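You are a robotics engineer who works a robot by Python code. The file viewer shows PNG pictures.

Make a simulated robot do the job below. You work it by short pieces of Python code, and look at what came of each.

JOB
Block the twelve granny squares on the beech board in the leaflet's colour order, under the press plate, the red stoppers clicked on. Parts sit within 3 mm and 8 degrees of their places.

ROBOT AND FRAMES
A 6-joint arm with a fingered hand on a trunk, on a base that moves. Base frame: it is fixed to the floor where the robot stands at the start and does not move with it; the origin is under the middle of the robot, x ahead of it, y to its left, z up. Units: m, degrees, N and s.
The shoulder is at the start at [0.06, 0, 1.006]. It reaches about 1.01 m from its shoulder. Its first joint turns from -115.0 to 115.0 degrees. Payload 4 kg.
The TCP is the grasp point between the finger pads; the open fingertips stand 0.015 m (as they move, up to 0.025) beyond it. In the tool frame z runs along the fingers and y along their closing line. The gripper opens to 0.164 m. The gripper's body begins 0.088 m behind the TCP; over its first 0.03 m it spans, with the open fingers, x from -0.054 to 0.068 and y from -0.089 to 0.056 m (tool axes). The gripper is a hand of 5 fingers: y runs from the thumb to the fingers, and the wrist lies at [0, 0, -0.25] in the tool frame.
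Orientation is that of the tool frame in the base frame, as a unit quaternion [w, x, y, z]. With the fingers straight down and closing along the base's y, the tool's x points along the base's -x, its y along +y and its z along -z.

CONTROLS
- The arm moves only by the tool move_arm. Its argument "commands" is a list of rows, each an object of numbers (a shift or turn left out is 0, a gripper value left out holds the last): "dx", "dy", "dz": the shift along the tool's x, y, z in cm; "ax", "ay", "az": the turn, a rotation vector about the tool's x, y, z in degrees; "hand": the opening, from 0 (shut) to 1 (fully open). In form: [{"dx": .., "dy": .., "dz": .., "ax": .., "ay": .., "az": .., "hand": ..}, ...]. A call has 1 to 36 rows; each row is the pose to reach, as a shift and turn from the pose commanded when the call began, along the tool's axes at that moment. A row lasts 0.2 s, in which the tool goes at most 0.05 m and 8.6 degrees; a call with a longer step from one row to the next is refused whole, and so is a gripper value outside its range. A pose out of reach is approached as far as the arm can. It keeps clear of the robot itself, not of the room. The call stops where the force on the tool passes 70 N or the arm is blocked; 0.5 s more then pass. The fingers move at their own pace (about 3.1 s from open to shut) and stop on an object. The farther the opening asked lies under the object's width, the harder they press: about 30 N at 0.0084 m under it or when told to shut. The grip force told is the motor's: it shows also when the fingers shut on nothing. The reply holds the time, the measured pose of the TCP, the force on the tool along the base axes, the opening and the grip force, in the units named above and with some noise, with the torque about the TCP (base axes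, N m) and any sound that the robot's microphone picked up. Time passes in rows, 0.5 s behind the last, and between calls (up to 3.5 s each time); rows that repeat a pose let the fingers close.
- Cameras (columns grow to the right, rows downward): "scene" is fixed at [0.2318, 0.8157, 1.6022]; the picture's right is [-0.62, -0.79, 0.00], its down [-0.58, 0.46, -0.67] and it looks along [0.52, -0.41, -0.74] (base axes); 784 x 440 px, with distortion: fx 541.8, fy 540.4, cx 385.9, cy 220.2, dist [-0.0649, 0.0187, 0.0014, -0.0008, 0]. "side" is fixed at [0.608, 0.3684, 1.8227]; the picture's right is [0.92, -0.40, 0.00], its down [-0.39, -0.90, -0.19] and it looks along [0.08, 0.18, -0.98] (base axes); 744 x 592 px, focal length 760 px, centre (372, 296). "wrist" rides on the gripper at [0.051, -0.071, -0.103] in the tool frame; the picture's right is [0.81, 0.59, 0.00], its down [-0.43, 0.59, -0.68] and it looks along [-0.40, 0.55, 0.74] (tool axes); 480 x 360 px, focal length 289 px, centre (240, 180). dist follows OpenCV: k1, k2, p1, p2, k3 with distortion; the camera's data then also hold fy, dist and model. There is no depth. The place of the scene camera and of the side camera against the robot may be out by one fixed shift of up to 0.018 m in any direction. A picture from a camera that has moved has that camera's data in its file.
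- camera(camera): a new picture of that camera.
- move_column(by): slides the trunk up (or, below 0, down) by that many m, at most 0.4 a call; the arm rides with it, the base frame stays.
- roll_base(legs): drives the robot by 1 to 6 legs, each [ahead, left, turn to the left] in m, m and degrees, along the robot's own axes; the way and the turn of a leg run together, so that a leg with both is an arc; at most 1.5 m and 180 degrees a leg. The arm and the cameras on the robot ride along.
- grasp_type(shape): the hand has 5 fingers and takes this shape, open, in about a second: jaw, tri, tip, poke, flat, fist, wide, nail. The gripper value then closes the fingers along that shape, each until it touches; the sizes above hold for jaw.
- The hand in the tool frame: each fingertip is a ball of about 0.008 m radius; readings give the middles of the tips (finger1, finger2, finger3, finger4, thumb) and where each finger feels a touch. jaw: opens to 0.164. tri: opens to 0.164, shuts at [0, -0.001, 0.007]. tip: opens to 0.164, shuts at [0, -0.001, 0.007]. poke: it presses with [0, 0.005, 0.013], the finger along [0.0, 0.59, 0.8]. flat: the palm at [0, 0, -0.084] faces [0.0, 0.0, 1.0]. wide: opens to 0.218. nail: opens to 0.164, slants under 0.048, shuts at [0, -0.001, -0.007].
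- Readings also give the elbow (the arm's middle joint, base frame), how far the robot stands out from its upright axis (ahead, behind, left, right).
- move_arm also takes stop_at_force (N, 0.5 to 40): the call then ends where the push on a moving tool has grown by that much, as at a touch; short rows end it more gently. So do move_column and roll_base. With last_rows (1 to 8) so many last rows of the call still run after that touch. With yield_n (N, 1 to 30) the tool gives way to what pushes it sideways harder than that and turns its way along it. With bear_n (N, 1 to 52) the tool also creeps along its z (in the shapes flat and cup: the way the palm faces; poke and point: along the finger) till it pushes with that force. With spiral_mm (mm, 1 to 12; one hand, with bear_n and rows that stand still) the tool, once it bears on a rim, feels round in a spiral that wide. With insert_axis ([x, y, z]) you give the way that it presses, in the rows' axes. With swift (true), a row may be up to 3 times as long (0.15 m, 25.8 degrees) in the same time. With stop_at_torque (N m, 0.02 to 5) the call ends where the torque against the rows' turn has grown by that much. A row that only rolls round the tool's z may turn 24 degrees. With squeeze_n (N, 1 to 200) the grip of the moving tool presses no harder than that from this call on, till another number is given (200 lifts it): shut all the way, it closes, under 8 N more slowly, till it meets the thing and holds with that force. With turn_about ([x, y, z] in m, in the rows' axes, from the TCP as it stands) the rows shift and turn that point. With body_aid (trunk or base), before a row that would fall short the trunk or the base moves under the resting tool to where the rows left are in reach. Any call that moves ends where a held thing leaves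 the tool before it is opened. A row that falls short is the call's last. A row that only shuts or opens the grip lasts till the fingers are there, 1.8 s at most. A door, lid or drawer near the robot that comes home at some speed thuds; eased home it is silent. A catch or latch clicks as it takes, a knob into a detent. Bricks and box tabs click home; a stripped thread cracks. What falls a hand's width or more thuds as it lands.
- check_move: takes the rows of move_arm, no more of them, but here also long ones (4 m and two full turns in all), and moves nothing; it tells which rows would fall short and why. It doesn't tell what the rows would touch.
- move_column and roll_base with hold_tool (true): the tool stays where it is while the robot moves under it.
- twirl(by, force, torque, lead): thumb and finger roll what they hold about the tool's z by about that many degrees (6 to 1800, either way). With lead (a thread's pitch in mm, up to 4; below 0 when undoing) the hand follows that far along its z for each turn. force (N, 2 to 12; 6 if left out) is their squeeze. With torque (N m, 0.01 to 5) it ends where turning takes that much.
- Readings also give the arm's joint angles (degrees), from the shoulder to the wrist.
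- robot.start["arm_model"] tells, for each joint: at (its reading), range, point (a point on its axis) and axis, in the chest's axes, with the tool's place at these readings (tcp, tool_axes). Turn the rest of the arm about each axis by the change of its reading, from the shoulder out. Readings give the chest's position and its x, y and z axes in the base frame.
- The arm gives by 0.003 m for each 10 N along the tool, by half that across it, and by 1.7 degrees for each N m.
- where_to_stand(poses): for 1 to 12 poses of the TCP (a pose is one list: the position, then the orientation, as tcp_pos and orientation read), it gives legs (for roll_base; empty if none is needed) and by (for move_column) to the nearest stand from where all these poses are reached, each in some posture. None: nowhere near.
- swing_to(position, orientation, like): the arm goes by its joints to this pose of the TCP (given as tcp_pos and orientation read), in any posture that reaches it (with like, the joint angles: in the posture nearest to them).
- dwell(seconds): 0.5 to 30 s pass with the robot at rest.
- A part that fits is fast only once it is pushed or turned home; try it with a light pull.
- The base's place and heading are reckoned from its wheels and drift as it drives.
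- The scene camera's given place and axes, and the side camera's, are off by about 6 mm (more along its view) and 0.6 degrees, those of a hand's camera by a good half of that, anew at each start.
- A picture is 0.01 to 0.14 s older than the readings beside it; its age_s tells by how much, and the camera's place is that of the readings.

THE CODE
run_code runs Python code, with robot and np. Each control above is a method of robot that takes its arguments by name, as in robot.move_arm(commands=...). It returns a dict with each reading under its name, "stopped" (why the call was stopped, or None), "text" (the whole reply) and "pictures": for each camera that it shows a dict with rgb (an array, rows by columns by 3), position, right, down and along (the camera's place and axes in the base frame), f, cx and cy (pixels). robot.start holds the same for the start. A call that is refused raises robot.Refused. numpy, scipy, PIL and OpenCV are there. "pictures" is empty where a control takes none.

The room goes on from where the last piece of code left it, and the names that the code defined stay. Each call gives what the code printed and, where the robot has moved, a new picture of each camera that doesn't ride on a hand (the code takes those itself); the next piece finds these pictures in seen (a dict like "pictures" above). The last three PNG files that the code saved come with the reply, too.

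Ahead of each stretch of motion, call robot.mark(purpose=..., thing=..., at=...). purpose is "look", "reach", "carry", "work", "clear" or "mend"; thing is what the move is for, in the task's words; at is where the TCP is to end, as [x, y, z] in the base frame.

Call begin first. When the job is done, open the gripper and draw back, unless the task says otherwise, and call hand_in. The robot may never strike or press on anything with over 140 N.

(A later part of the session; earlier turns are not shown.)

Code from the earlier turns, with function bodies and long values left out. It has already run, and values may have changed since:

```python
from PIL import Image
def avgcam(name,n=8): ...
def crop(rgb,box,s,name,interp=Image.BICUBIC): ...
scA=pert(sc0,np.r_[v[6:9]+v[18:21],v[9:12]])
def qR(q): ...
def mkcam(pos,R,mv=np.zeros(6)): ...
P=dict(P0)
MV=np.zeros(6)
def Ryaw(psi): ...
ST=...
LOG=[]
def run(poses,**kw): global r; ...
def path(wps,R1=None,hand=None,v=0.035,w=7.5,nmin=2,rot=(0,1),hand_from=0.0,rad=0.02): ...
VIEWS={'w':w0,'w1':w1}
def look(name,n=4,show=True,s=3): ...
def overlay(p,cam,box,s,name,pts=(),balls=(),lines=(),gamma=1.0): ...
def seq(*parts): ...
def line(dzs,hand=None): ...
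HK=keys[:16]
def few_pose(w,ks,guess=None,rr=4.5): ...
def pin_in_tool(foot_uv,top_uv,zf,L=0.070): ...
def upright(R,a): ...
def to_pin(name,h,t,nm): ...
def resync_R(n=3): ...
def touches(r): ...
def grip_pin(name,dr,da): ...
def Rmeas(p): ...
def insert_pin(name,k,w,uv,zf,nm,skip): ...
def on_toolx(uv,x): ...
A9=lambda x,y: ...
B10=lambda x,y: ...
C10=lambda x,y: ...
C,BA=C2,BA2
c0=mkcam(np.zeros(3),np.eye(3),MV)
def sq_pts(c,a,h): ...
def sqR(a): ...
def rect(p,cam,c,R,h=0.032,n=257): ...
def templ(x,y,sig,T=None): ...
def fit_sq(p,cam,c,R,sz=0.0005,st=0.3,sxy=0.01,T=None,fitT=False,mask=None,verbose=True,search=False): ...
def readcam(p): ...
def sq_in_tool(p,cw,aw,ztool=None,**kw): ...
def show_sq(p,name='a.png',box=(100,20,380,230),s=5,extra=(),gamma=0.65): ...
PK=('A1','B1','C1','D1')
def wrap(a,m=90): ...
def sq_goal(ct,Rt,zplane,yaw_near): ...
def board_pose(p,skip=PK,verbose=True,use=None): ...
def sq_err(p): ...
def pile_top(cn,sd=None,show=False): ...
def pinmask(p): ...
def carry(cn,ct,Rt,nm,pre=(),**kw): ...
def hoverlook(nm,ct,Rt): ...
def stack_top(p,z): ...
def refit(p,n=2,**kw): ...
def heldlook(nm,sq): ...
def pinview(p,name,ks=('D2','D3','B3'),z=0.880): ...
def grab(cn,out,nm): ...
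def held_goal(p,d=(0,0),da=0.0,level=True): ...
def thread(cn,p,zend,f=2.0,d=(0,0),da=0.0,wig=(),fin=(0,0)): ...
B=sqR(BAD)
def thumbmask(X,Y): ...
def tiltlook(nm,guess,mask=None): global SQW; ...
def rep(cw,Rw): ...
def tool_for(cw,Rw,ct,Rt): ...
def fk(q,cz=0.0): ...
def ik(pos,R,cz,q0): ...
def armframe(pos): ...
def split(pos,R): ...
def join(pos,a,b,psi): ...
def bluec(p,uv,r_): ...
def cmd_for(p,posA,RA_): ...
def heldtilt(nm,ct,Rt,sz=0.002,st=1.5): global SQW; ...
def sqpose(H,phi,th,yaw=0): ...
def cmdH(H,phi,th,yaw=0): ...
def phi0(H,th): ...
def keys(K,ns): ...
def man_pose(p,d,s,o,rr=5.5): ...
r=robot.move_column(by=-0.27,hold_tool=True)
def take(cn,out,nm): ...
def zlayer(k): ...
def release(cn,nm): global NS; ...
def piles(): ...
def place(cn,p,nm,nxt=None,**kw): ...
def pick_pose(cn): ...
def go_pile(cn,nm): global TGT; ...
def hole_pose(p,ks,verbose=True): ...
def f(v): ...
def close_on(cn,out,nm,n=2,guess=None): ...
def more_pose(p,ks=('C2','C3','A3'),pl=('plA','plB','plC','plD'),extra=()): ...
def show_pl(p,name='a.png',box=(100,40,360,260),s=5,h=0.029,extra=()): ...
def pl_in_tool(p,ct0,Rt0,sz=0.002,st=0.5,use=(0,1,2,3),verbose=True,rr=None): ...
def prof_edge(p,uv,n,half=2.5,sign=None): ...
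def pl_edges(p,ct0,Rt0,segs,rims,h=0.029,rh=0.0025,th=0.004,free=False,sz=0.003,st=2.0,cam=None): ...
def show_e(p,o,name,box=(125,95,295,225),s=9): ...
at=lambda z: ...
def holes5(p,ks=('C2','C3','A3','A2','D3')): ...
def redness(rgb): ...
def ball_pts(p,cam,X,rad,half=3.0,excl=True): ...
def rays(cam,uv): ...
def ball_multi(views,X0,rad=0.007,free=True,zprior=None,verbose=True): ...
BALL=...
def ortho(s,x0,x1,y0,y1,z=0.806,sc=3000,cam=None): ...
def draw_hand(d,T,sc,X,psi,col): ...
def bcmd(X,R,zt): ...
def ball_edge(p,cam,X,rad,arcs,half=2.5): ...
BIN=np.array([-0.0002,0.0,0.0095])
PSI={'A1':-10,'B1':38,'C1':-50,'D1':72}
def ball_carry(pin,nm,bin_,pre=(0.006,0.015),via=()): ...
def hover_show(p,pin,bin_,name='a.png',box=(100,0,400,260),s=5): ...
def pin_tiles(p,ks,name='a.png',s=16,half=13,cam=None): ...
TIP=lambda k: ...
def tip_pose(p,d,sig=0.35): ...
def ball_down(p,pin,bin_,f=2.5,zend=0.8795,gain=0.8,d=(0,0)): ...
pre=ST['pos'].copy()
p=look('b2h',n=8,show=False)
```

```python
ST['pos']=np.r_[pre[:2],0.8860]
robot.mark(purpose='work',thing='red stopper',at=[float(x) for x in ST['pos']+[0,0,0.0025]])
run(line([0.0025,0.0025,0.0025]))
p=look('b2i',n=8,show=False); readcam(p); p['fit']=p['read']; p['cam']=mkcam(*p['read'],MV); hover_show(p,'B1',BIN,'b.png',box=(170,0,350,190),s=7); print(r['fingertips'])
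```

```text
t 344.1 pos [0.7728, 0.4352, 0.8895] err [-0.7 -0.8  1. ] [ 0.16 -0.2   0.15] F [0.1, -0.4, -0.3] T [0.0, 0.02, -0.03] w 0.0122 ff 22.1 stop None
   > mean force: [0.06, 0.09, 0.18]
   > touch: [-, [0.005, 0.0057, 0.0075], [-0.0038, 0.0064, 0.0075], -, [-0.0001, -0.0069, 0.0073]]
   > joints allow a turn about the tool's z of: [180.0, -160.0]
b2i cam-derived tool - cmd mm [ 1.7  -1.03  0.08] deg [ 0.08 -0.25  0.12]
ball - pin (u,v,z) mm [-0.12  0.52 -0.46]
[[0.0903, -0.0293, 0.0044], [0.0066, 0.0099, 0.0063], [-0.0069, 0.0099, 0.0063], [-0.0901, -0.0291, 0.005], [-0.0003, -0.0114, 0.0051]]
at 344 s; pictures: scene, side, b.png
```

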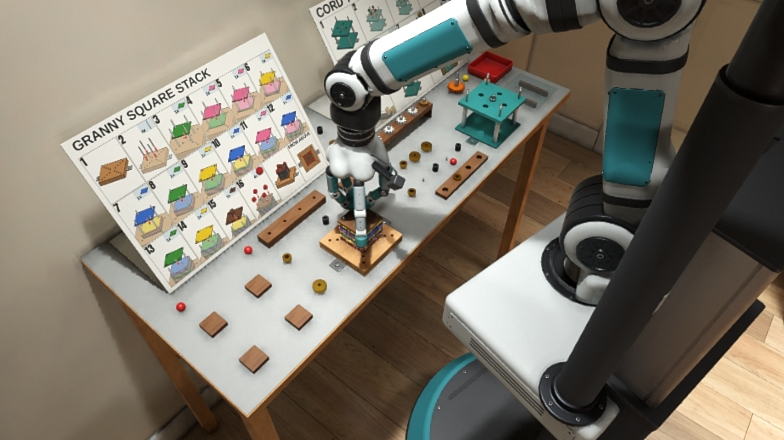

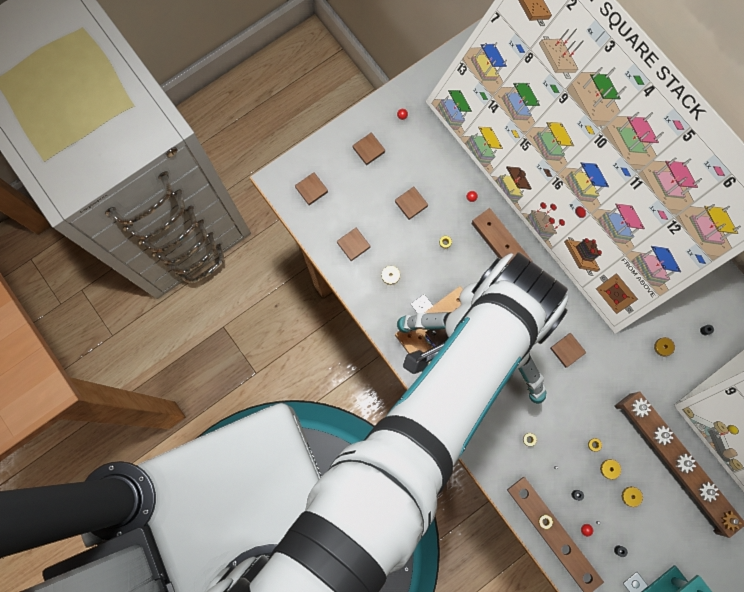

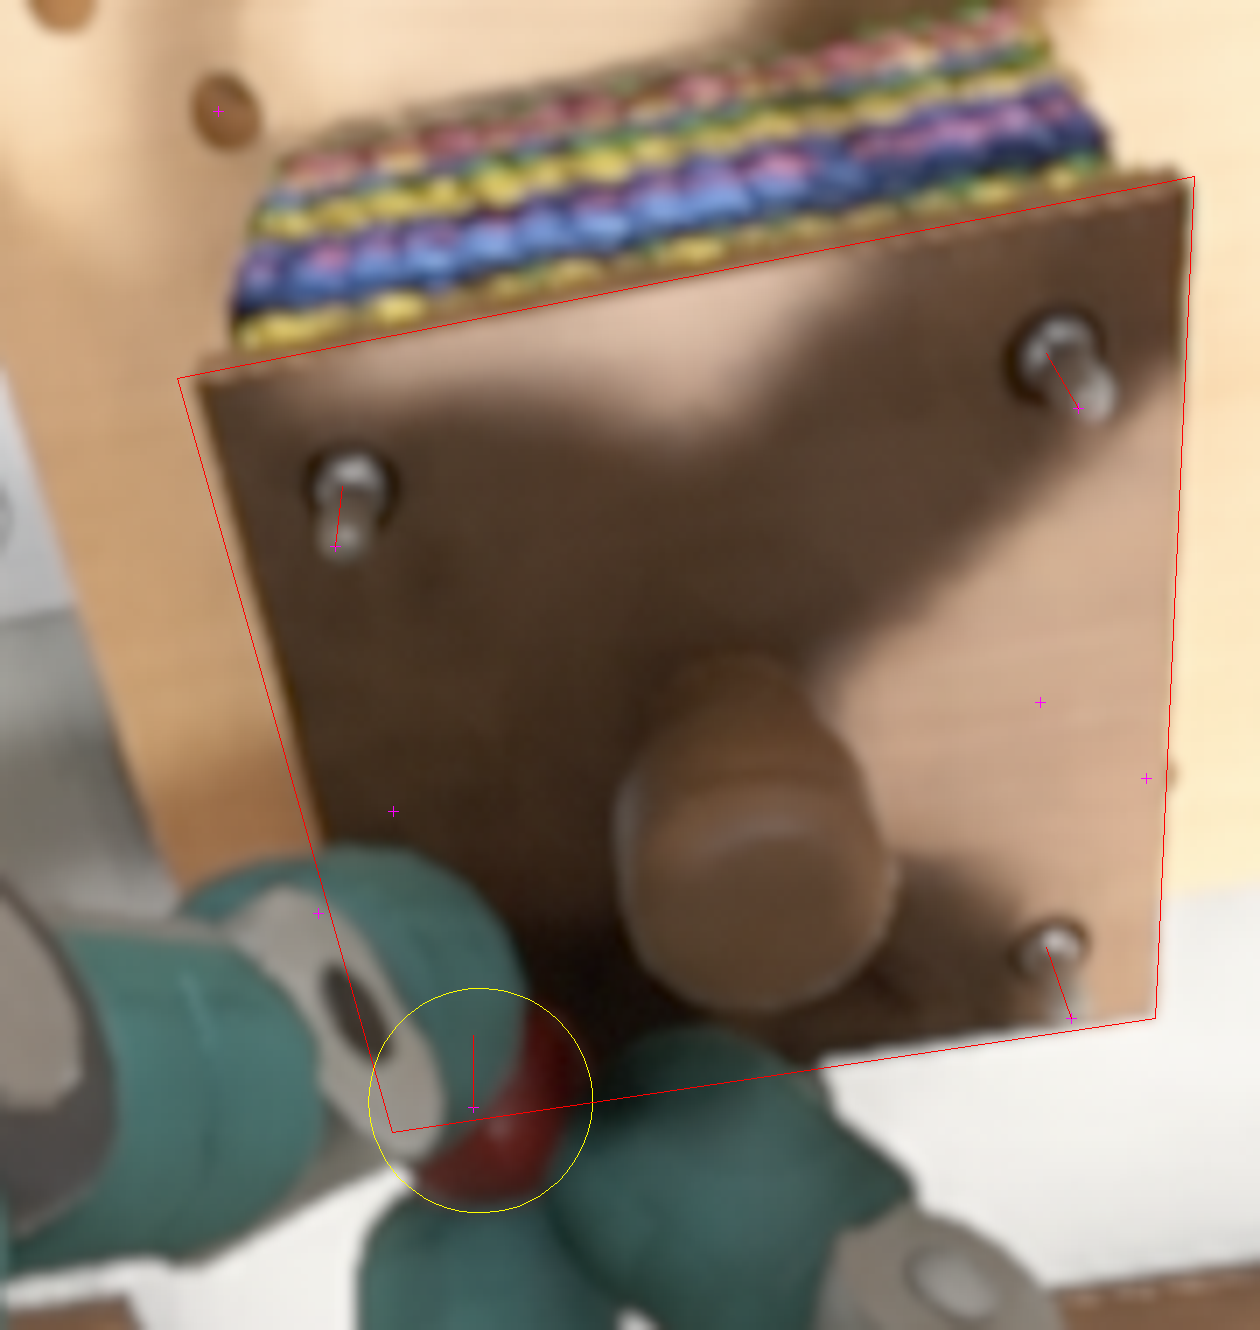

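```python
for st,l in LOG:
    t=l['text']; h=[x for x in t.split('\n') if x.startswith('heard') or 'mean force' in x]
    if abs(l['force'][2])>2.5 or any('heard' in x for x in h):
        print(l['time'],np.round(B.T@(np.array(l['tcp_pos'])-C)*1e3,1),l['force'],l['finger_force'],l['shape'],h,(l['stopped'] or '')[:30])
s=avgcam('scene',8); crop(s['rgb'],(320,170,420,280),10,'a.png')
```

```text
22.4 [-21.5 -20.3  48.8] [1.1, 0.7, 6.1] 20.3 tri [] 
23.7 [-22.2 -20.   45.7] [0.4, 0.2, 9.5] 20.6 tri [] 
26.9 [-18.9 -19.9  42.3] [-0.6, 0.2, 17.0] 30.5 tri [] 
61.8 [-20.4  19.8  61. ] [0.2, 0.1, 2.6] 20.0 jaw [] stopped in row 5: the force on
342.5 [ 19.5 -21.1  67.9] [1.2, 0.5, 12.2] 21.8 tip ['mean force: [0.15, 0.22, 8.98]', 'heard: snap']
at 344 s; pictures: a.png
```

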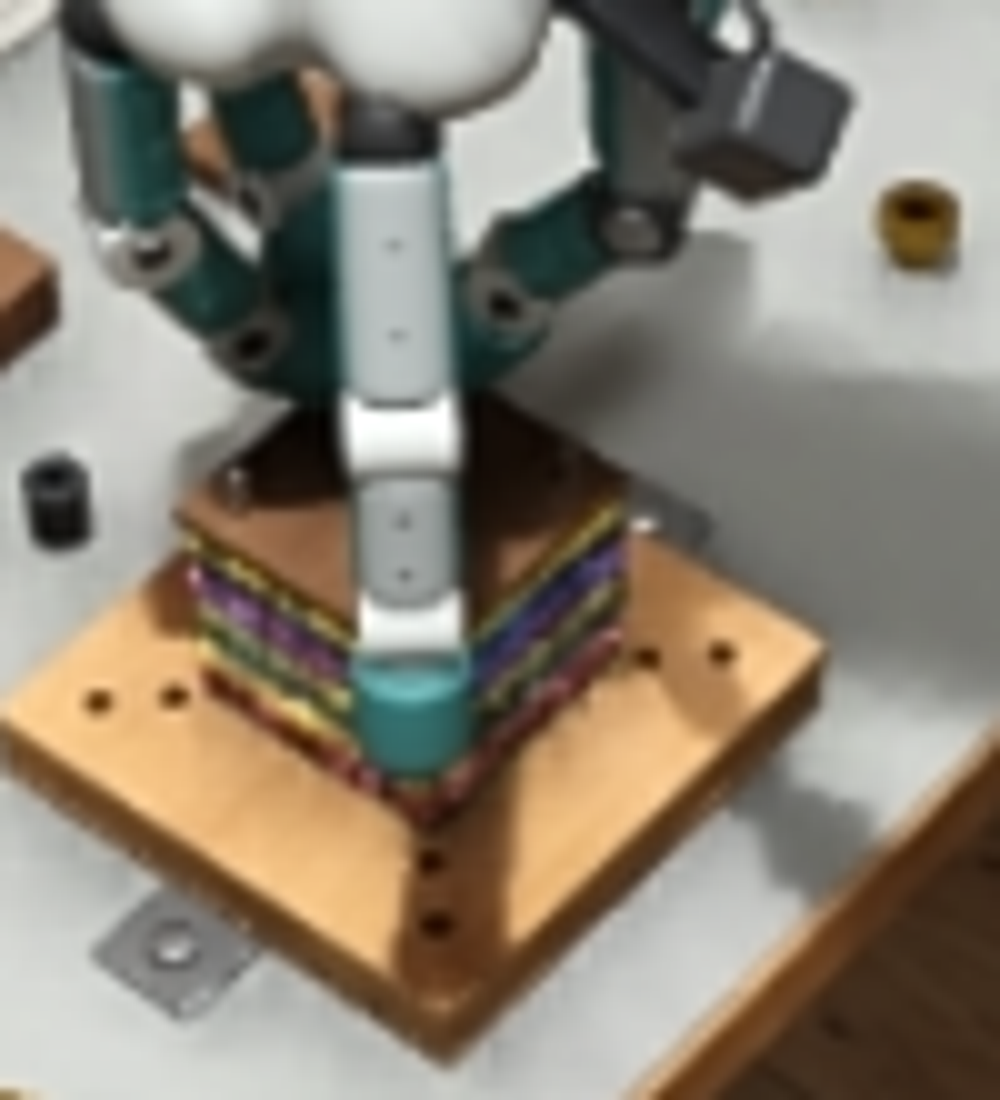

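```python
g=np.r_[pre[:2],0.8862]
robot.mark(purpose='clear',thing='red stopper',at=[float(x) for x in g])
run([(g,ST['R'],0.0),(g,ST['R'],0.17)],squeeze_n=6)
p=look('b2j',n=8,show=False); readcam(p); p['fit']=p['read']; p['cam']=mkcam(*p['read'],MV); board_pose(p)
def seat_show(p,name='b.png',box=(170,0,350,190),s=7,ks=PK,z=0.8795):
    h=0.029; L=[[np.r_[C[:2],0.8712]+B@[x*h,y*h,0] for x,y in((1,1),(-1,1),(-1,-1),(1,-1),(1,1))]]
    overlay(p,p['cam'],box,s,name,pts=[P[k] for k in HK if k[1] in '23']+[np.r_[P[k][:2],0.880] for k in PK],lines=L,balls=[(np.r_[P[k][:2],z],0.008) for k in ks],gamma=0.6)
seat_show(p,ks=('B1',)); Image.fromarray(pin_tiles(p,('A1','C1','D1','C2'))).save('a.png')
```

```text
t 346.0 pos [0.774, 0.4362, 0.8879] err [0.5 0.2 1.7] [ 0.16 -0.2   0.15] F [-0.7, 0.6, 0.0] T [-0.03, 0.01, -0.02] w 0.0275 ff 0.1 stop None
   > joints allow a turn about the tool's z of: [180.0, -160.0]
b2j cam-derived tool - cmd mm [ 0.95 -1.52  3.01] deg [ 0.02 -0.33  0.12]
too few holes
{'A1': (308, 128), 'C1': (205, 61), 'D1': (309, 41), 'C2': (188, 3)}
at 346 s; pictures: scene, side, b.png, t.png, a.png
```

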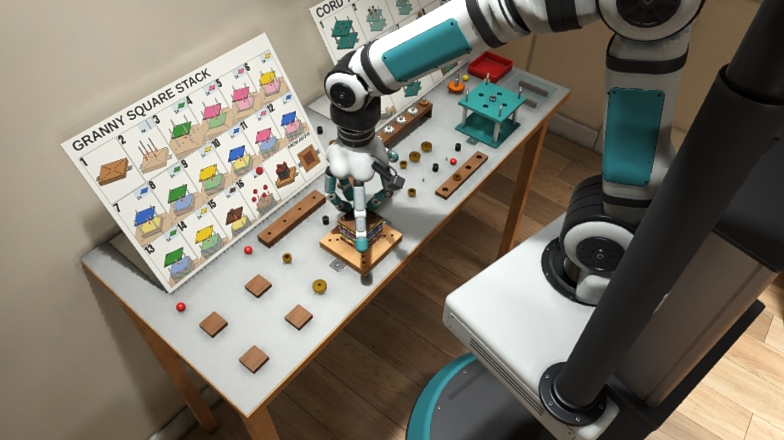

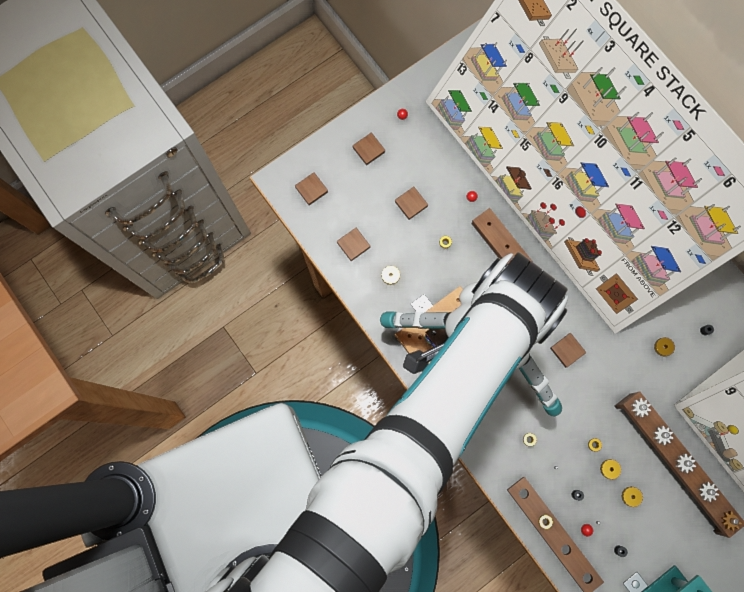

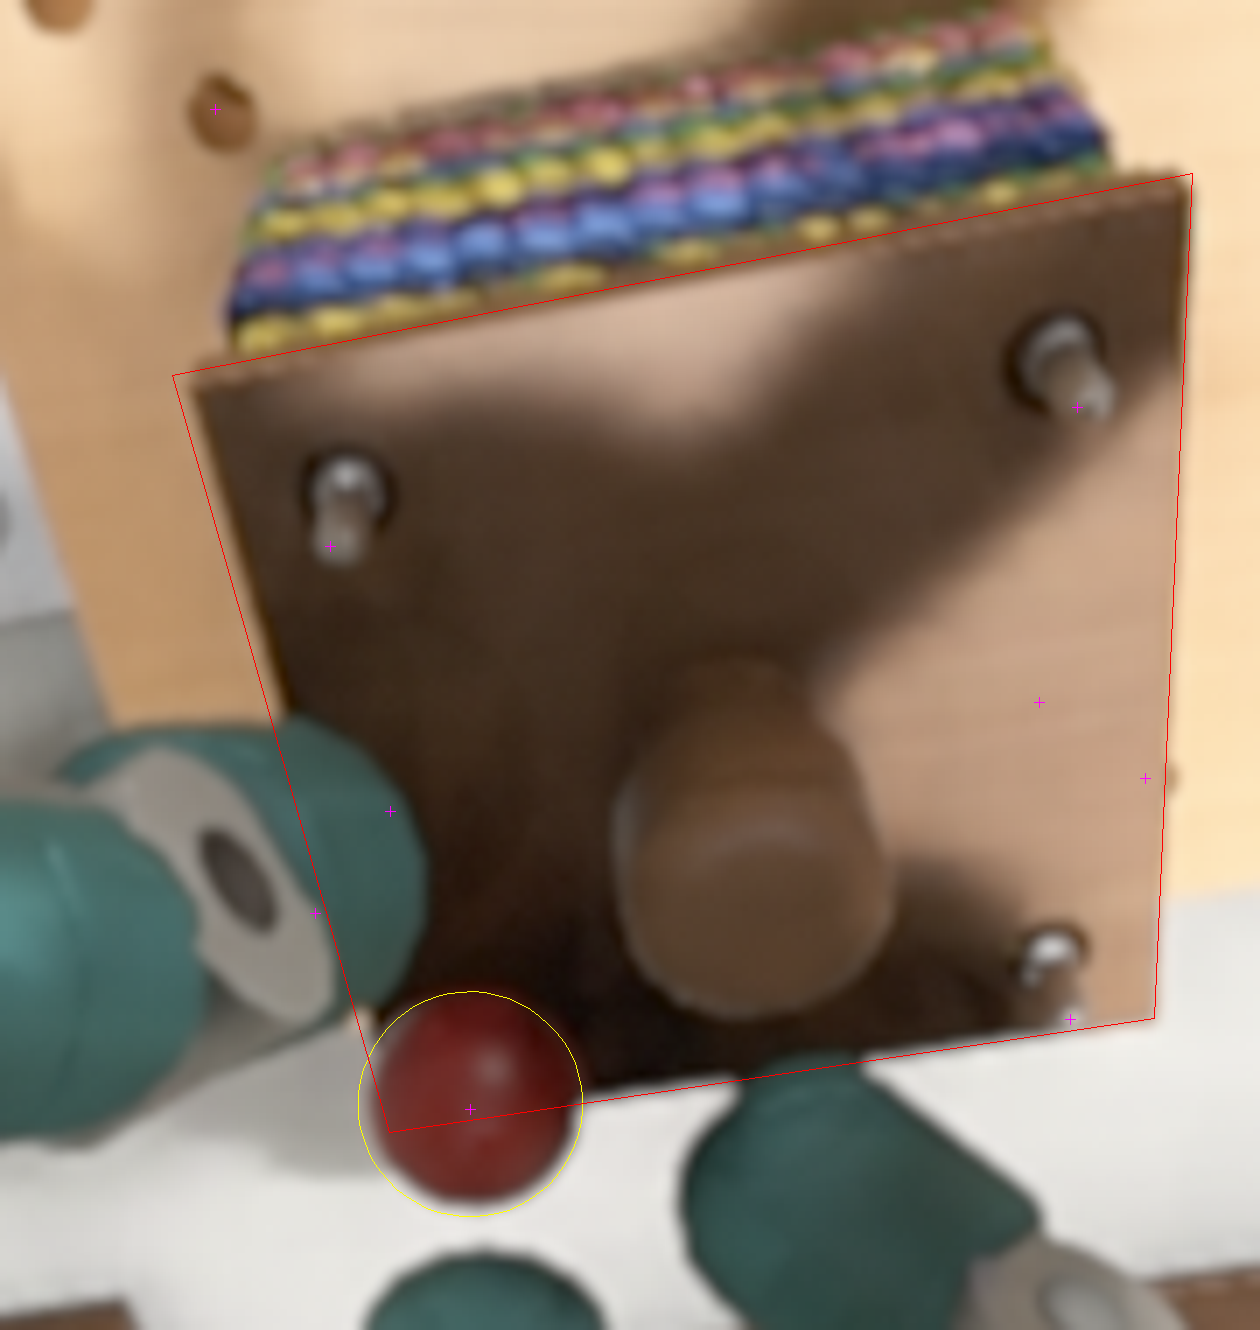

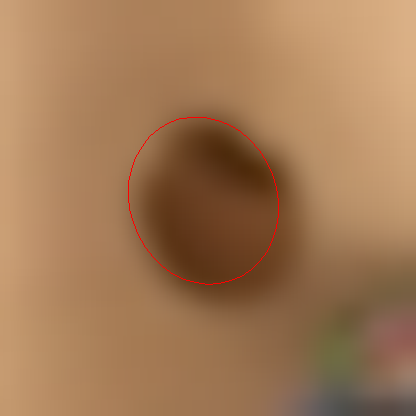

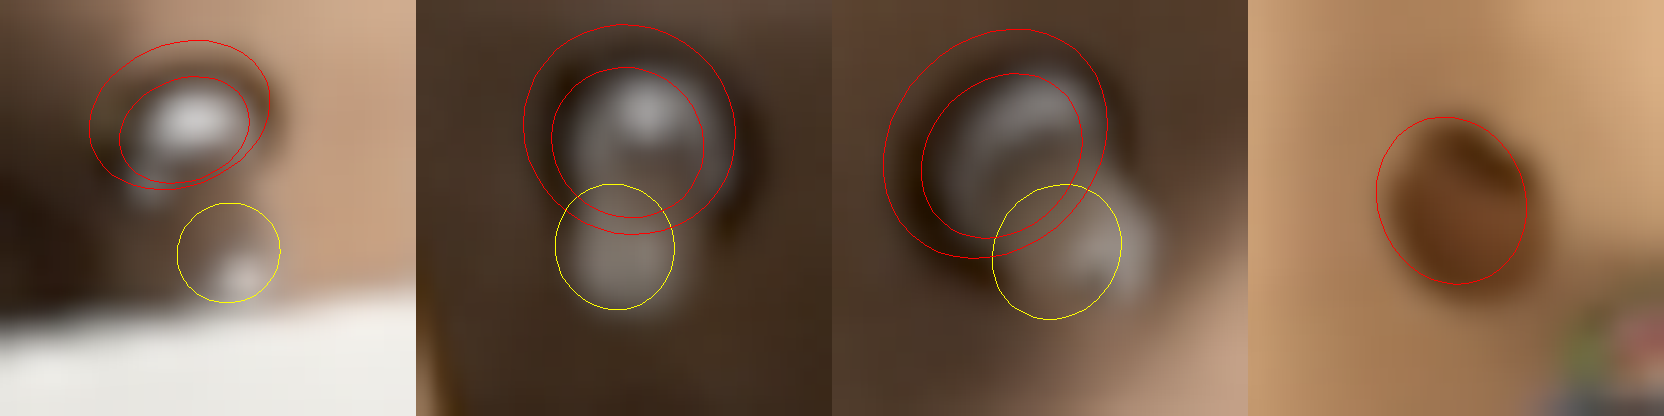

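```python
s=avgcam('scene',10); pos,R=p['read']
dirv=lambda a:np.array([np.cos(np.radians(a)),np.sin(np.radians(a)),0])
L=[]
for a in (38+36,38+180):
    for rr in (0.02,0.04,0.05,0.06,0.07): L.append([pos+rr*dirv(a)+[0,0,z] for z in (-0.015,0.1)])
    for z in (-0.007,0.013,0.033,0.053,0.073): L.append([pos+rr*dirv(a)+[0,0,z] for rr in (0,0.07)])
overlay(s,scA,(315,140,415,240),12,'a.png',lines=L,gamma=0.8)
# leaflet foot line in the last wrist view at the stopper
e=VIEWS['b2b']; ce=mkcam(*e['read'],MV)
LL=[[C+B@[0.184+0.578*(z-0.807),v,z-C[2]] for v in (0.1,0.3)] for z in (0.801,0.807,0.827,0.847)]
overlay(e,ce,(100,130,420,360),4,'b.png',lines=LL,gamma=0.7)
```

```text
at 346 s; pictures: a.png, b.png
```

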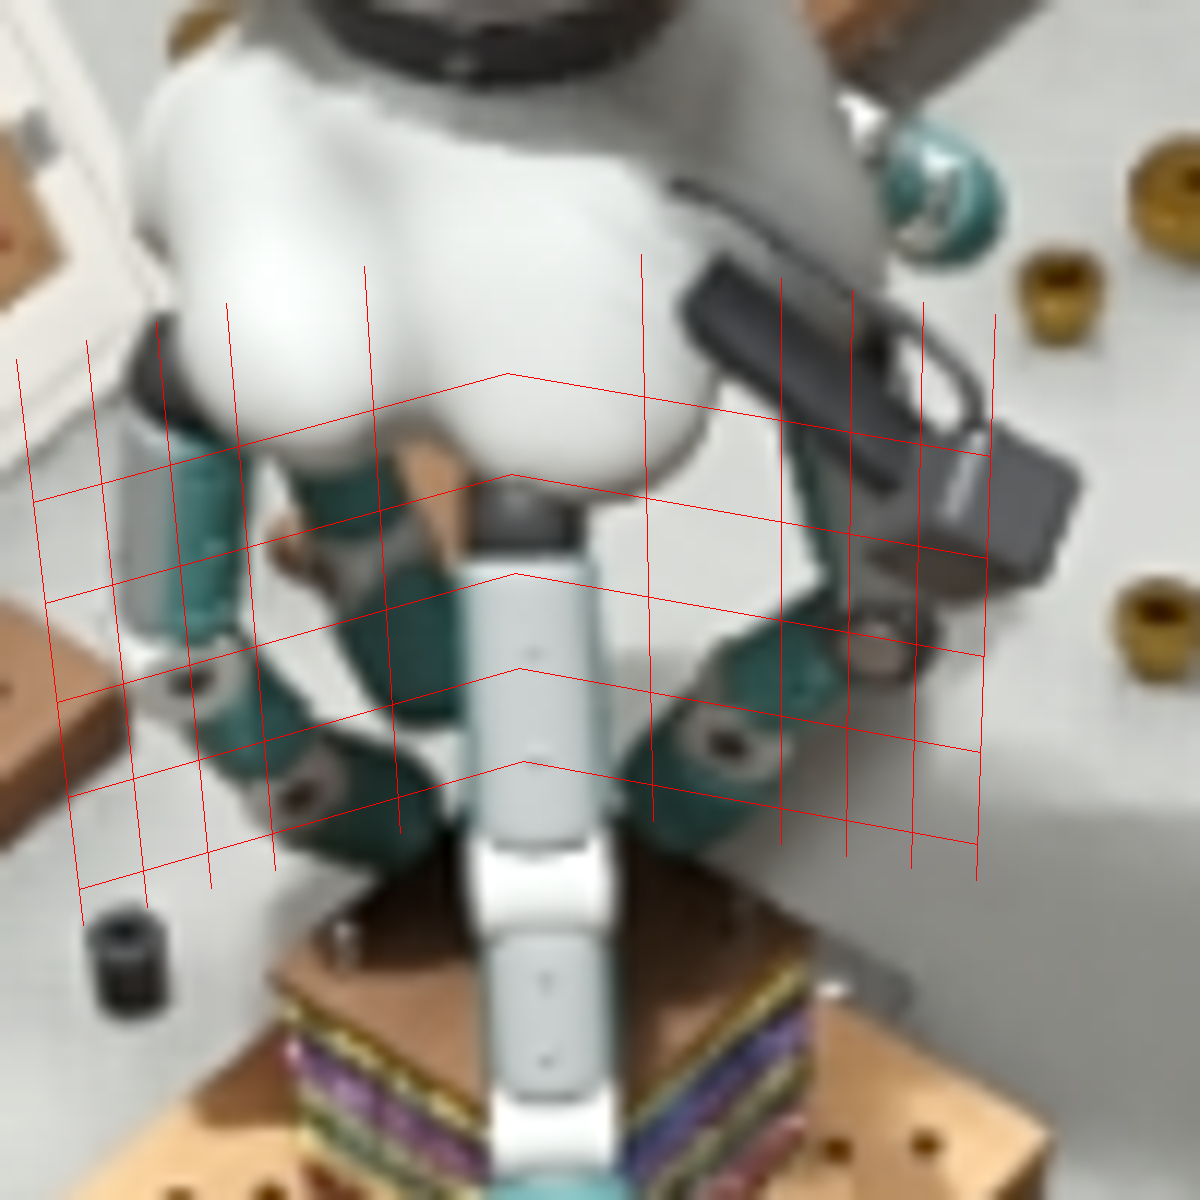

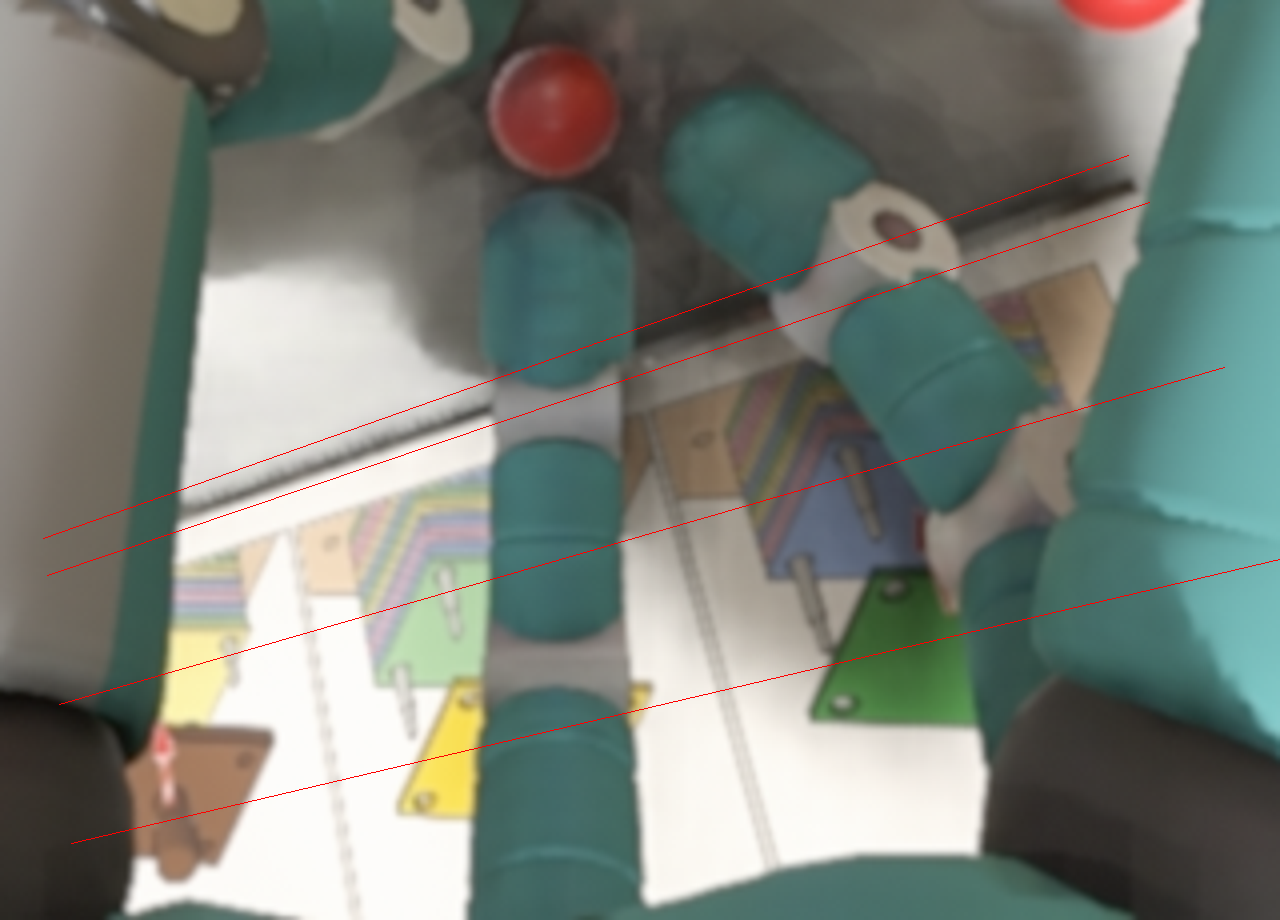

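```python
ZB=0.8065
def ball_go(k,psi,nm,off=(-0.0015,0,0.0013),hand=0.15,back=0.014,zt=0.016,**kw):
    R=Ryaw(psi); X=np.r_[BALL[k][:2],ZB]; g=X-R@np.array([-0.0002,0,zt])-np.array(off); p0=ST['pos'].copy()
    robot.mark(purpose='reach',thing='red stopper',at=[float(x) for x in g])
    ps=seq(lambda:line([0.006,0.016]),lambda:path([np.r_[p0[:2],0.928],np.r_[g[:2]-back*B[:2,0],0.905],g+[0,0,0.028]-0.25*back*B[:,0],g+[0,0,0.004]],R,hand,v=0.042,rot=(0.08,0.7),hand_from=0.15,rad=0.02),lambda:line([-0.004]))
    run(ps,**kw); return ball_look(k,nm)
def ball_look(k,nm):
    p=look(nm,n=6,show=False); cam=readcam(p); pos,R=p['read']
    X,rd=ball_multi([(p,cam)],np.r_[BALL[k][:2],ZB],rad=0.0078,zprior=(ZB,1e-5)); bt=R.T@(X-pos); print('in tool',np.round(bt*1e3,2))
    overlay(p,c0,(60,20,420,320),4,'b.png',balls=[(bt,0.008)],gamma=0.7); p['bt']=bt; return p
p=ball_go(1,11,'b1a')
```

```text
t 349.9 pos [0.8231, 0.7788, 0.823] err [-0.9  0.   1.8] [-0.   0.   0.2] F [-0.6, -0.5, 1.1] T [0.03, -0.05, -0.01] w 0.0249 ff 0.0 stop None
   > joints allow a turn about the tool's z of: [130.0, -210.0]
b1a cam-derived tool - cmd mm [-0.23 -1.1   2.43] deg [ 0.05 -0.05  0.08]
ball [822.68 778.48 806.5 ] rad 7.83 n [40] rms 0.38
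in tool [ 0.37 -0.68 16.82]
at 350 s; pictures: scene, side, b.png
```

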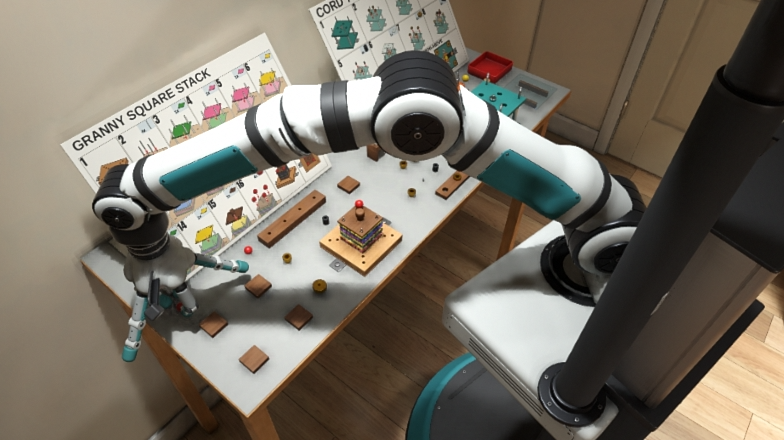

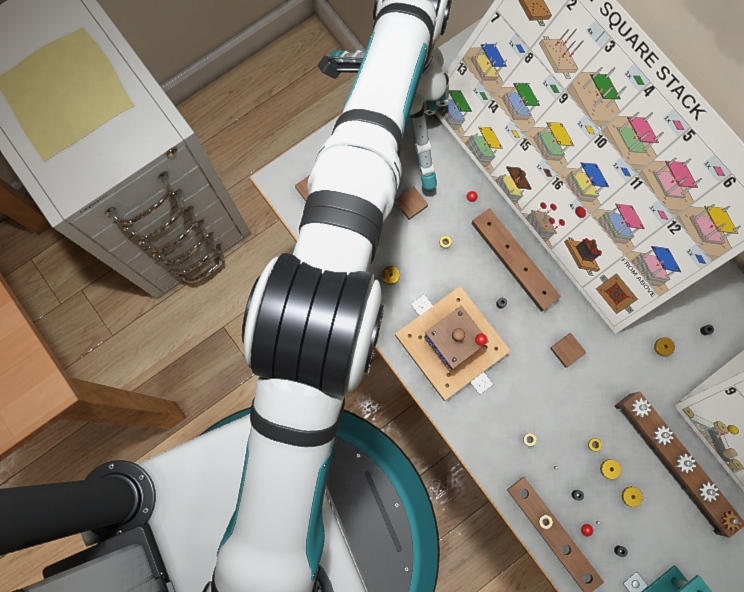

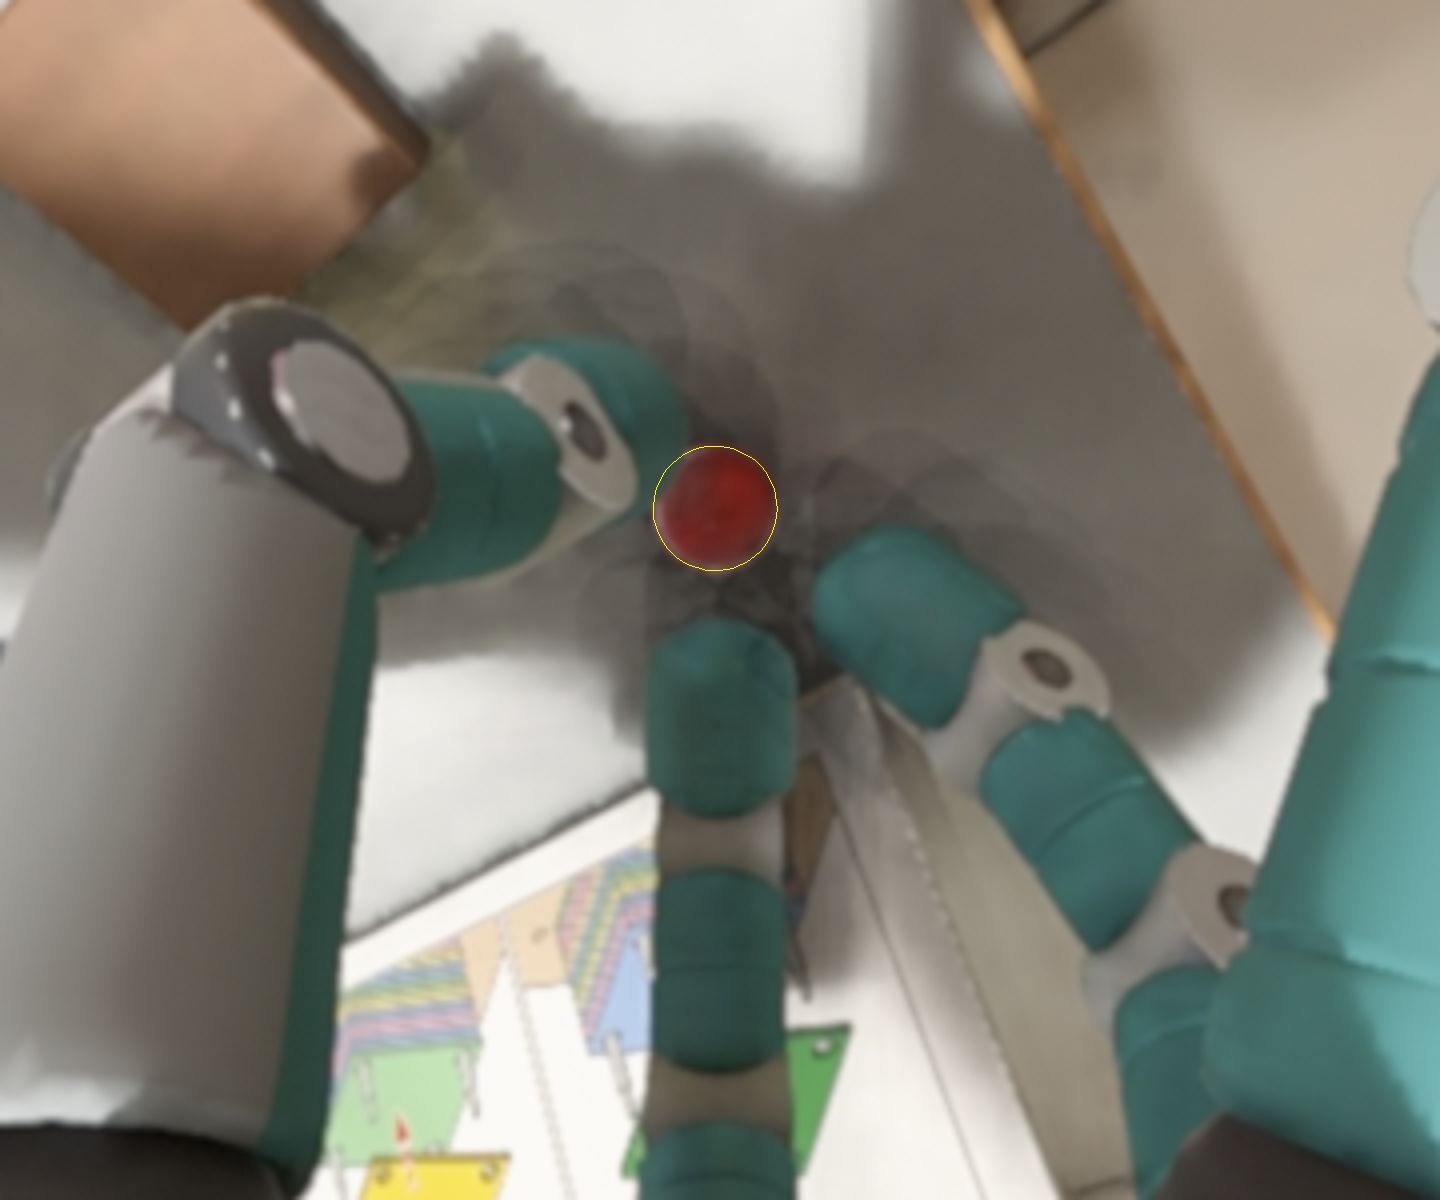

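```python
def ball_take(k,p,nm,zt=0.0093):
    bt=p['bt']; d=bt-np.array([-0.0002,0,zt]); g=ST['pos']+ST['R']@d; dz=d[2]
    ps=[(g+[0,0,dz*f],ST['R'],None) for f in (0.6,0.28,0.1,0.0)]
    robot.mark(purpose='reach',thing='red stopper',at=[float(x) for x in g])
    run(ps,stop_at_force=1.5)
    if r['stopped']: ST['pos']=np.r_[ST['aim'][0][:2],r['tcp_pos'][2]-0.001]
    p=ball_look(k,nm); e=p['bt']-np.array([-0.0002,0,zt]); return p,e
def ball_close(p,nm,e=None):
    g=ST['pos'] if e is None else ST['pos']+ST['R']@e
    robot.mark(purpose='reach',thing='red stopper',at=[float(x) for x in g])
    run(([] if e is None else [(g,ST['R'],ST['hand'])])+[(g,ST['R'],0.0)]*2,squeeze_n=6)
    p=look(nm,n=6,show=False); print(r['fingertips']); overlay(p,c0,(205,125,275,195),12,'a.png',balls=[(BIN,0.008)],gamma=0.6); return p
p,e=ball_take(1,p,'b1b')
if not r['stopped'] and touches(r)==0 and np.linalg.norm(e[:2])<0.0011 and abs(e[2])<0.0009: p=ball_close(p,'b1c')
```

```text
t 351.2 pos [0.8224, 0.7795, 0.8153] err [-0.8  0.3  1.6] [ 0.02 -0.16  0.2 ] F [-0.8, 1.2, 0.8] T [-0.02, -0.02, 0.01] w 0.0249 ff 0.1 stop None
   > touch: [-, -, [-0.0135, 0.0128, 0.0162], -, -]
   > joints allow a turn about the tool's z of: [130.0, -210.0]
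b1b cam-derived tool - cmd mm [-0.25 -2.63  1.66] deg [-0.   -0.11  0.08]
ball [822.24 778.96 806.5 ] rad 7.83 n [46] rms 0.57
in tool [ 0.98 -0.26  8.82]
at 351 s; pictures: scene, side, b.png
```

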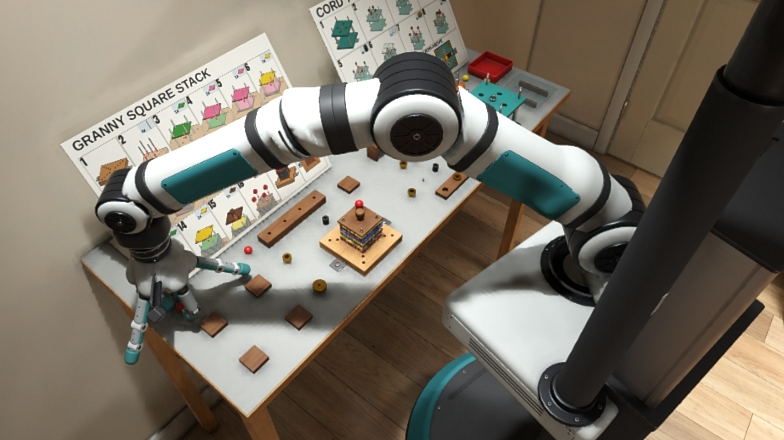

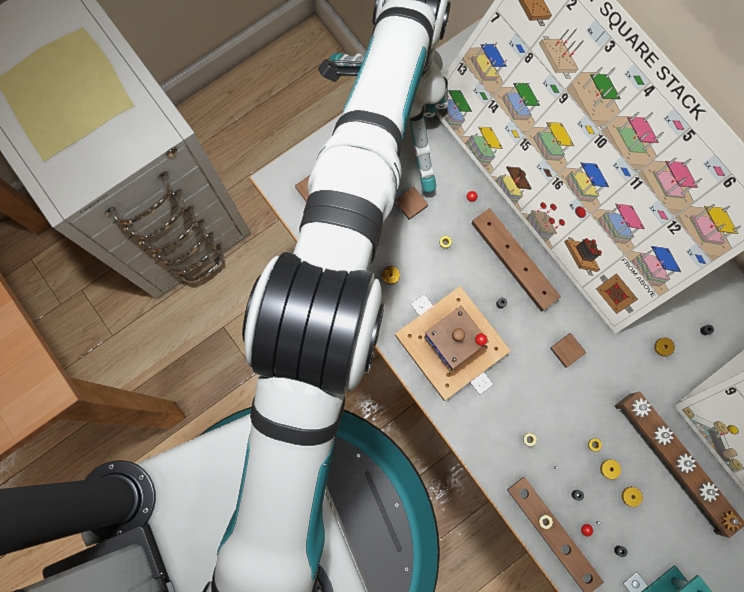

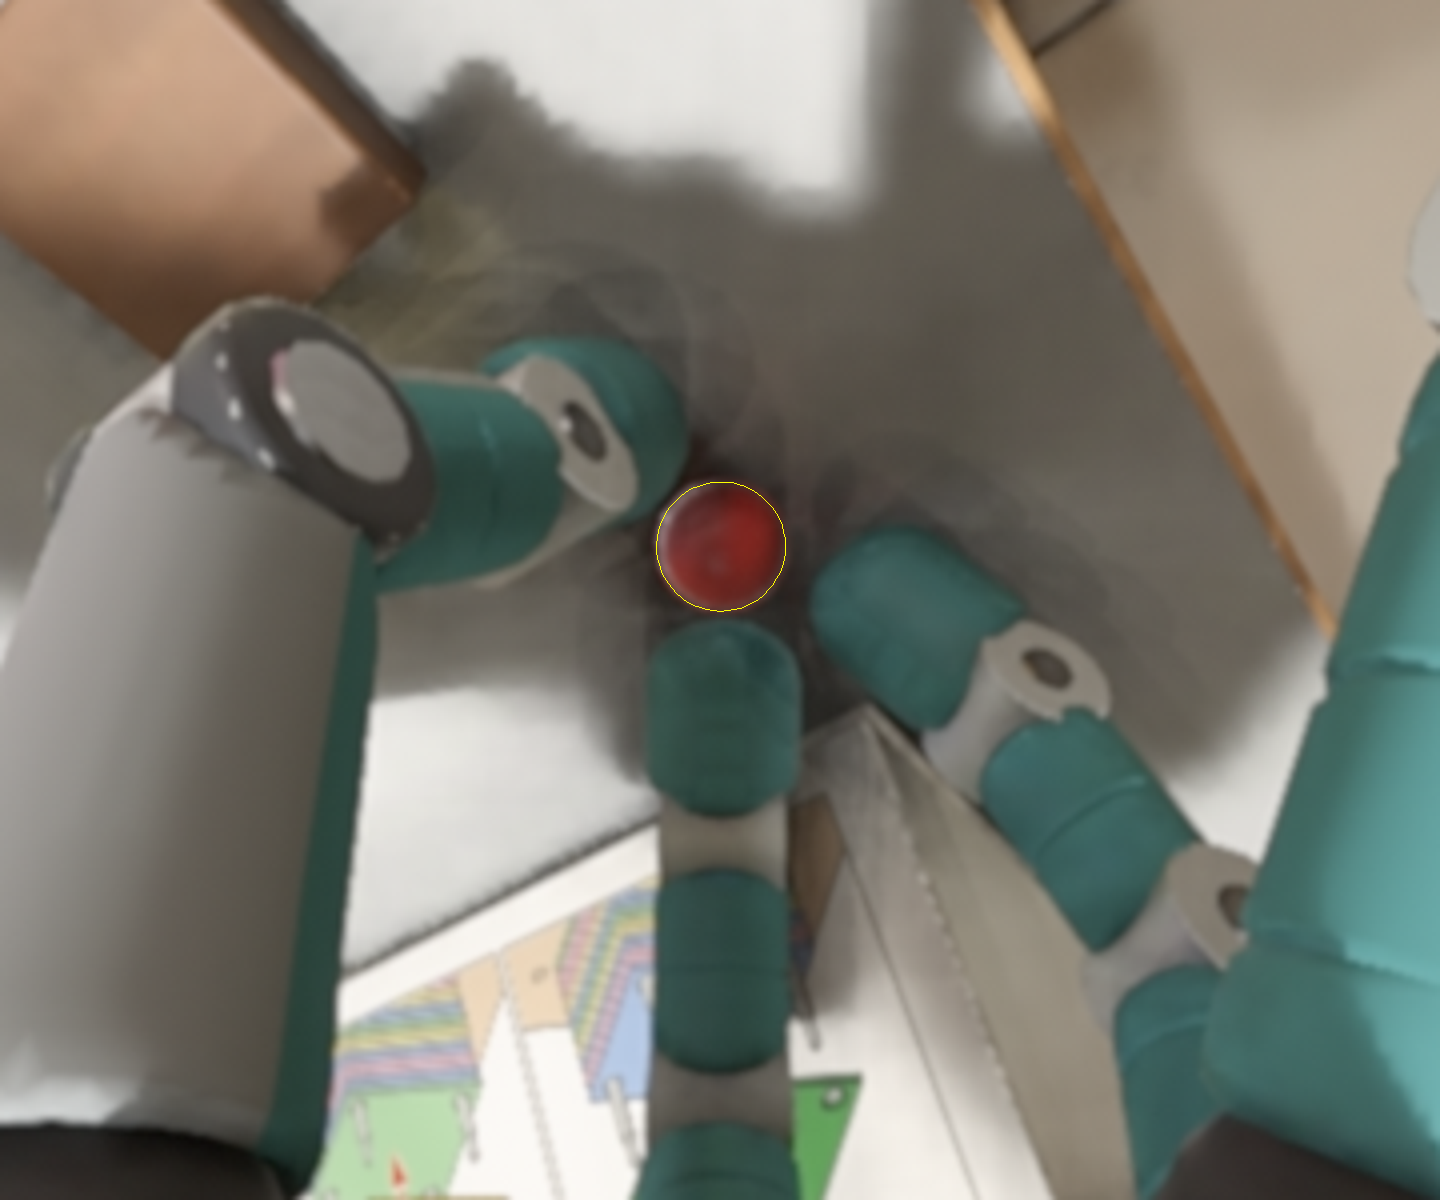

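```python
p=ball_close(p,'b1c',np.array([0.0008,-0.0002,-0.0006]))
def tch(r):
    import re
    l=[x for x in r['text'].split('\n') if x.startswith('touch')]
    return np.array([[float(y) for y in m.split(',')] for m in re.findall(r'\[([-0-9., ]+)\]',l[0][7:][1:]) if m.count(',')==2 and not m.strip().startswith('-,')]) if l else np.zeros((0,3))
T_=tch(r); print(T_)
PSI['A1']=0
if len(T_)==3 and np.linalg.norm(T_[:,:2],axis=1).max()<0.0095 and np.linalg.norm(T_[:,:2],axis=1).min()>0.005 and r['finger_force']>4:
    Image.open('a.png').save('c.png')
    p=ball_carry('A1','b1e',BIN,pre=(0.002,0.007,0.016)); hover_show(p,'A1',BIN,'b.png'); overlay(p,c0,(205,125,275,195),12,'a.png',balls=[(BIN,0.008)],gamma=0.6)
```

```text
t 353.1 pos [0.8208, 0.7784, 0.8152] err [-2.  -1.6  0.9] [-0.   0.   0.2] F [-0.3, -0.6, 0.5] T [0.0, 0.0, 0.02] w 0.0109 ff 5.7 stop None
   > mean force: [-0.09, -0.12, 0.72]
   > touch: [-, [0.0039, 0.0064, 0.008], [-0.0039, 0.0048, 0.0078], -, [0.0, -0.0083, 0.0079]]
   > joints allow a turn about the tool's z of: [130.0, -210.0]
b1c cam-derived tool - cmd mm [-0.77 -1.85  1.56] deg [ 0.03 -0.05  0.12]
[[0.0991, -0.0317, 0.0008], [0.008, 0.01, 0.0072], [-0.0072, 0.0101, 0.0054], [-0.1006, -0.033, -0.0006], [-0.0002, -0.0145, 0.006]]
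[[ 0.0039  0.0064  0.008 ]
 [-0.0039  0.0048  0.0078]
 [ 0.     -0.0083  0.0079]]
t 357.1 pos [0.7645, 0.4756, 0.9014] err [-0.  -1.5  1.4] [0.08 0.08 0.32] F [-0.2, -0.6, -0.5] T [0.03, -0.02, 0.01] w 0.0114 ff 5.9 stop None
   > touch: [-, [0.0025, 0.0055, 0.0078], [-0.0034, 0.0068, 0.0081], -, [-0.0007, -0.0083, 0.0084]]
   > joints allow a turn about the tool's z of: [140.0, -200.0]
b1e cam-derived tool - cmd mm [ 0.02 -3.67  1.76] deg [0.03 0.16 0.16]
board pnp rms 0.12 tool [0.76423 0.4748  0.90129] -cmd [-0.31 -2.31  1.29] -read [-0.3   0.28 -0.29] rot [0.06 0.12 0.23] ['A3', 'C3', 'D2']
ball - pin (u,v,z) mm [-0.98 -0.6  11.79]
at 357 s; pictures: scene, side, c.png, b.png, a.png
```

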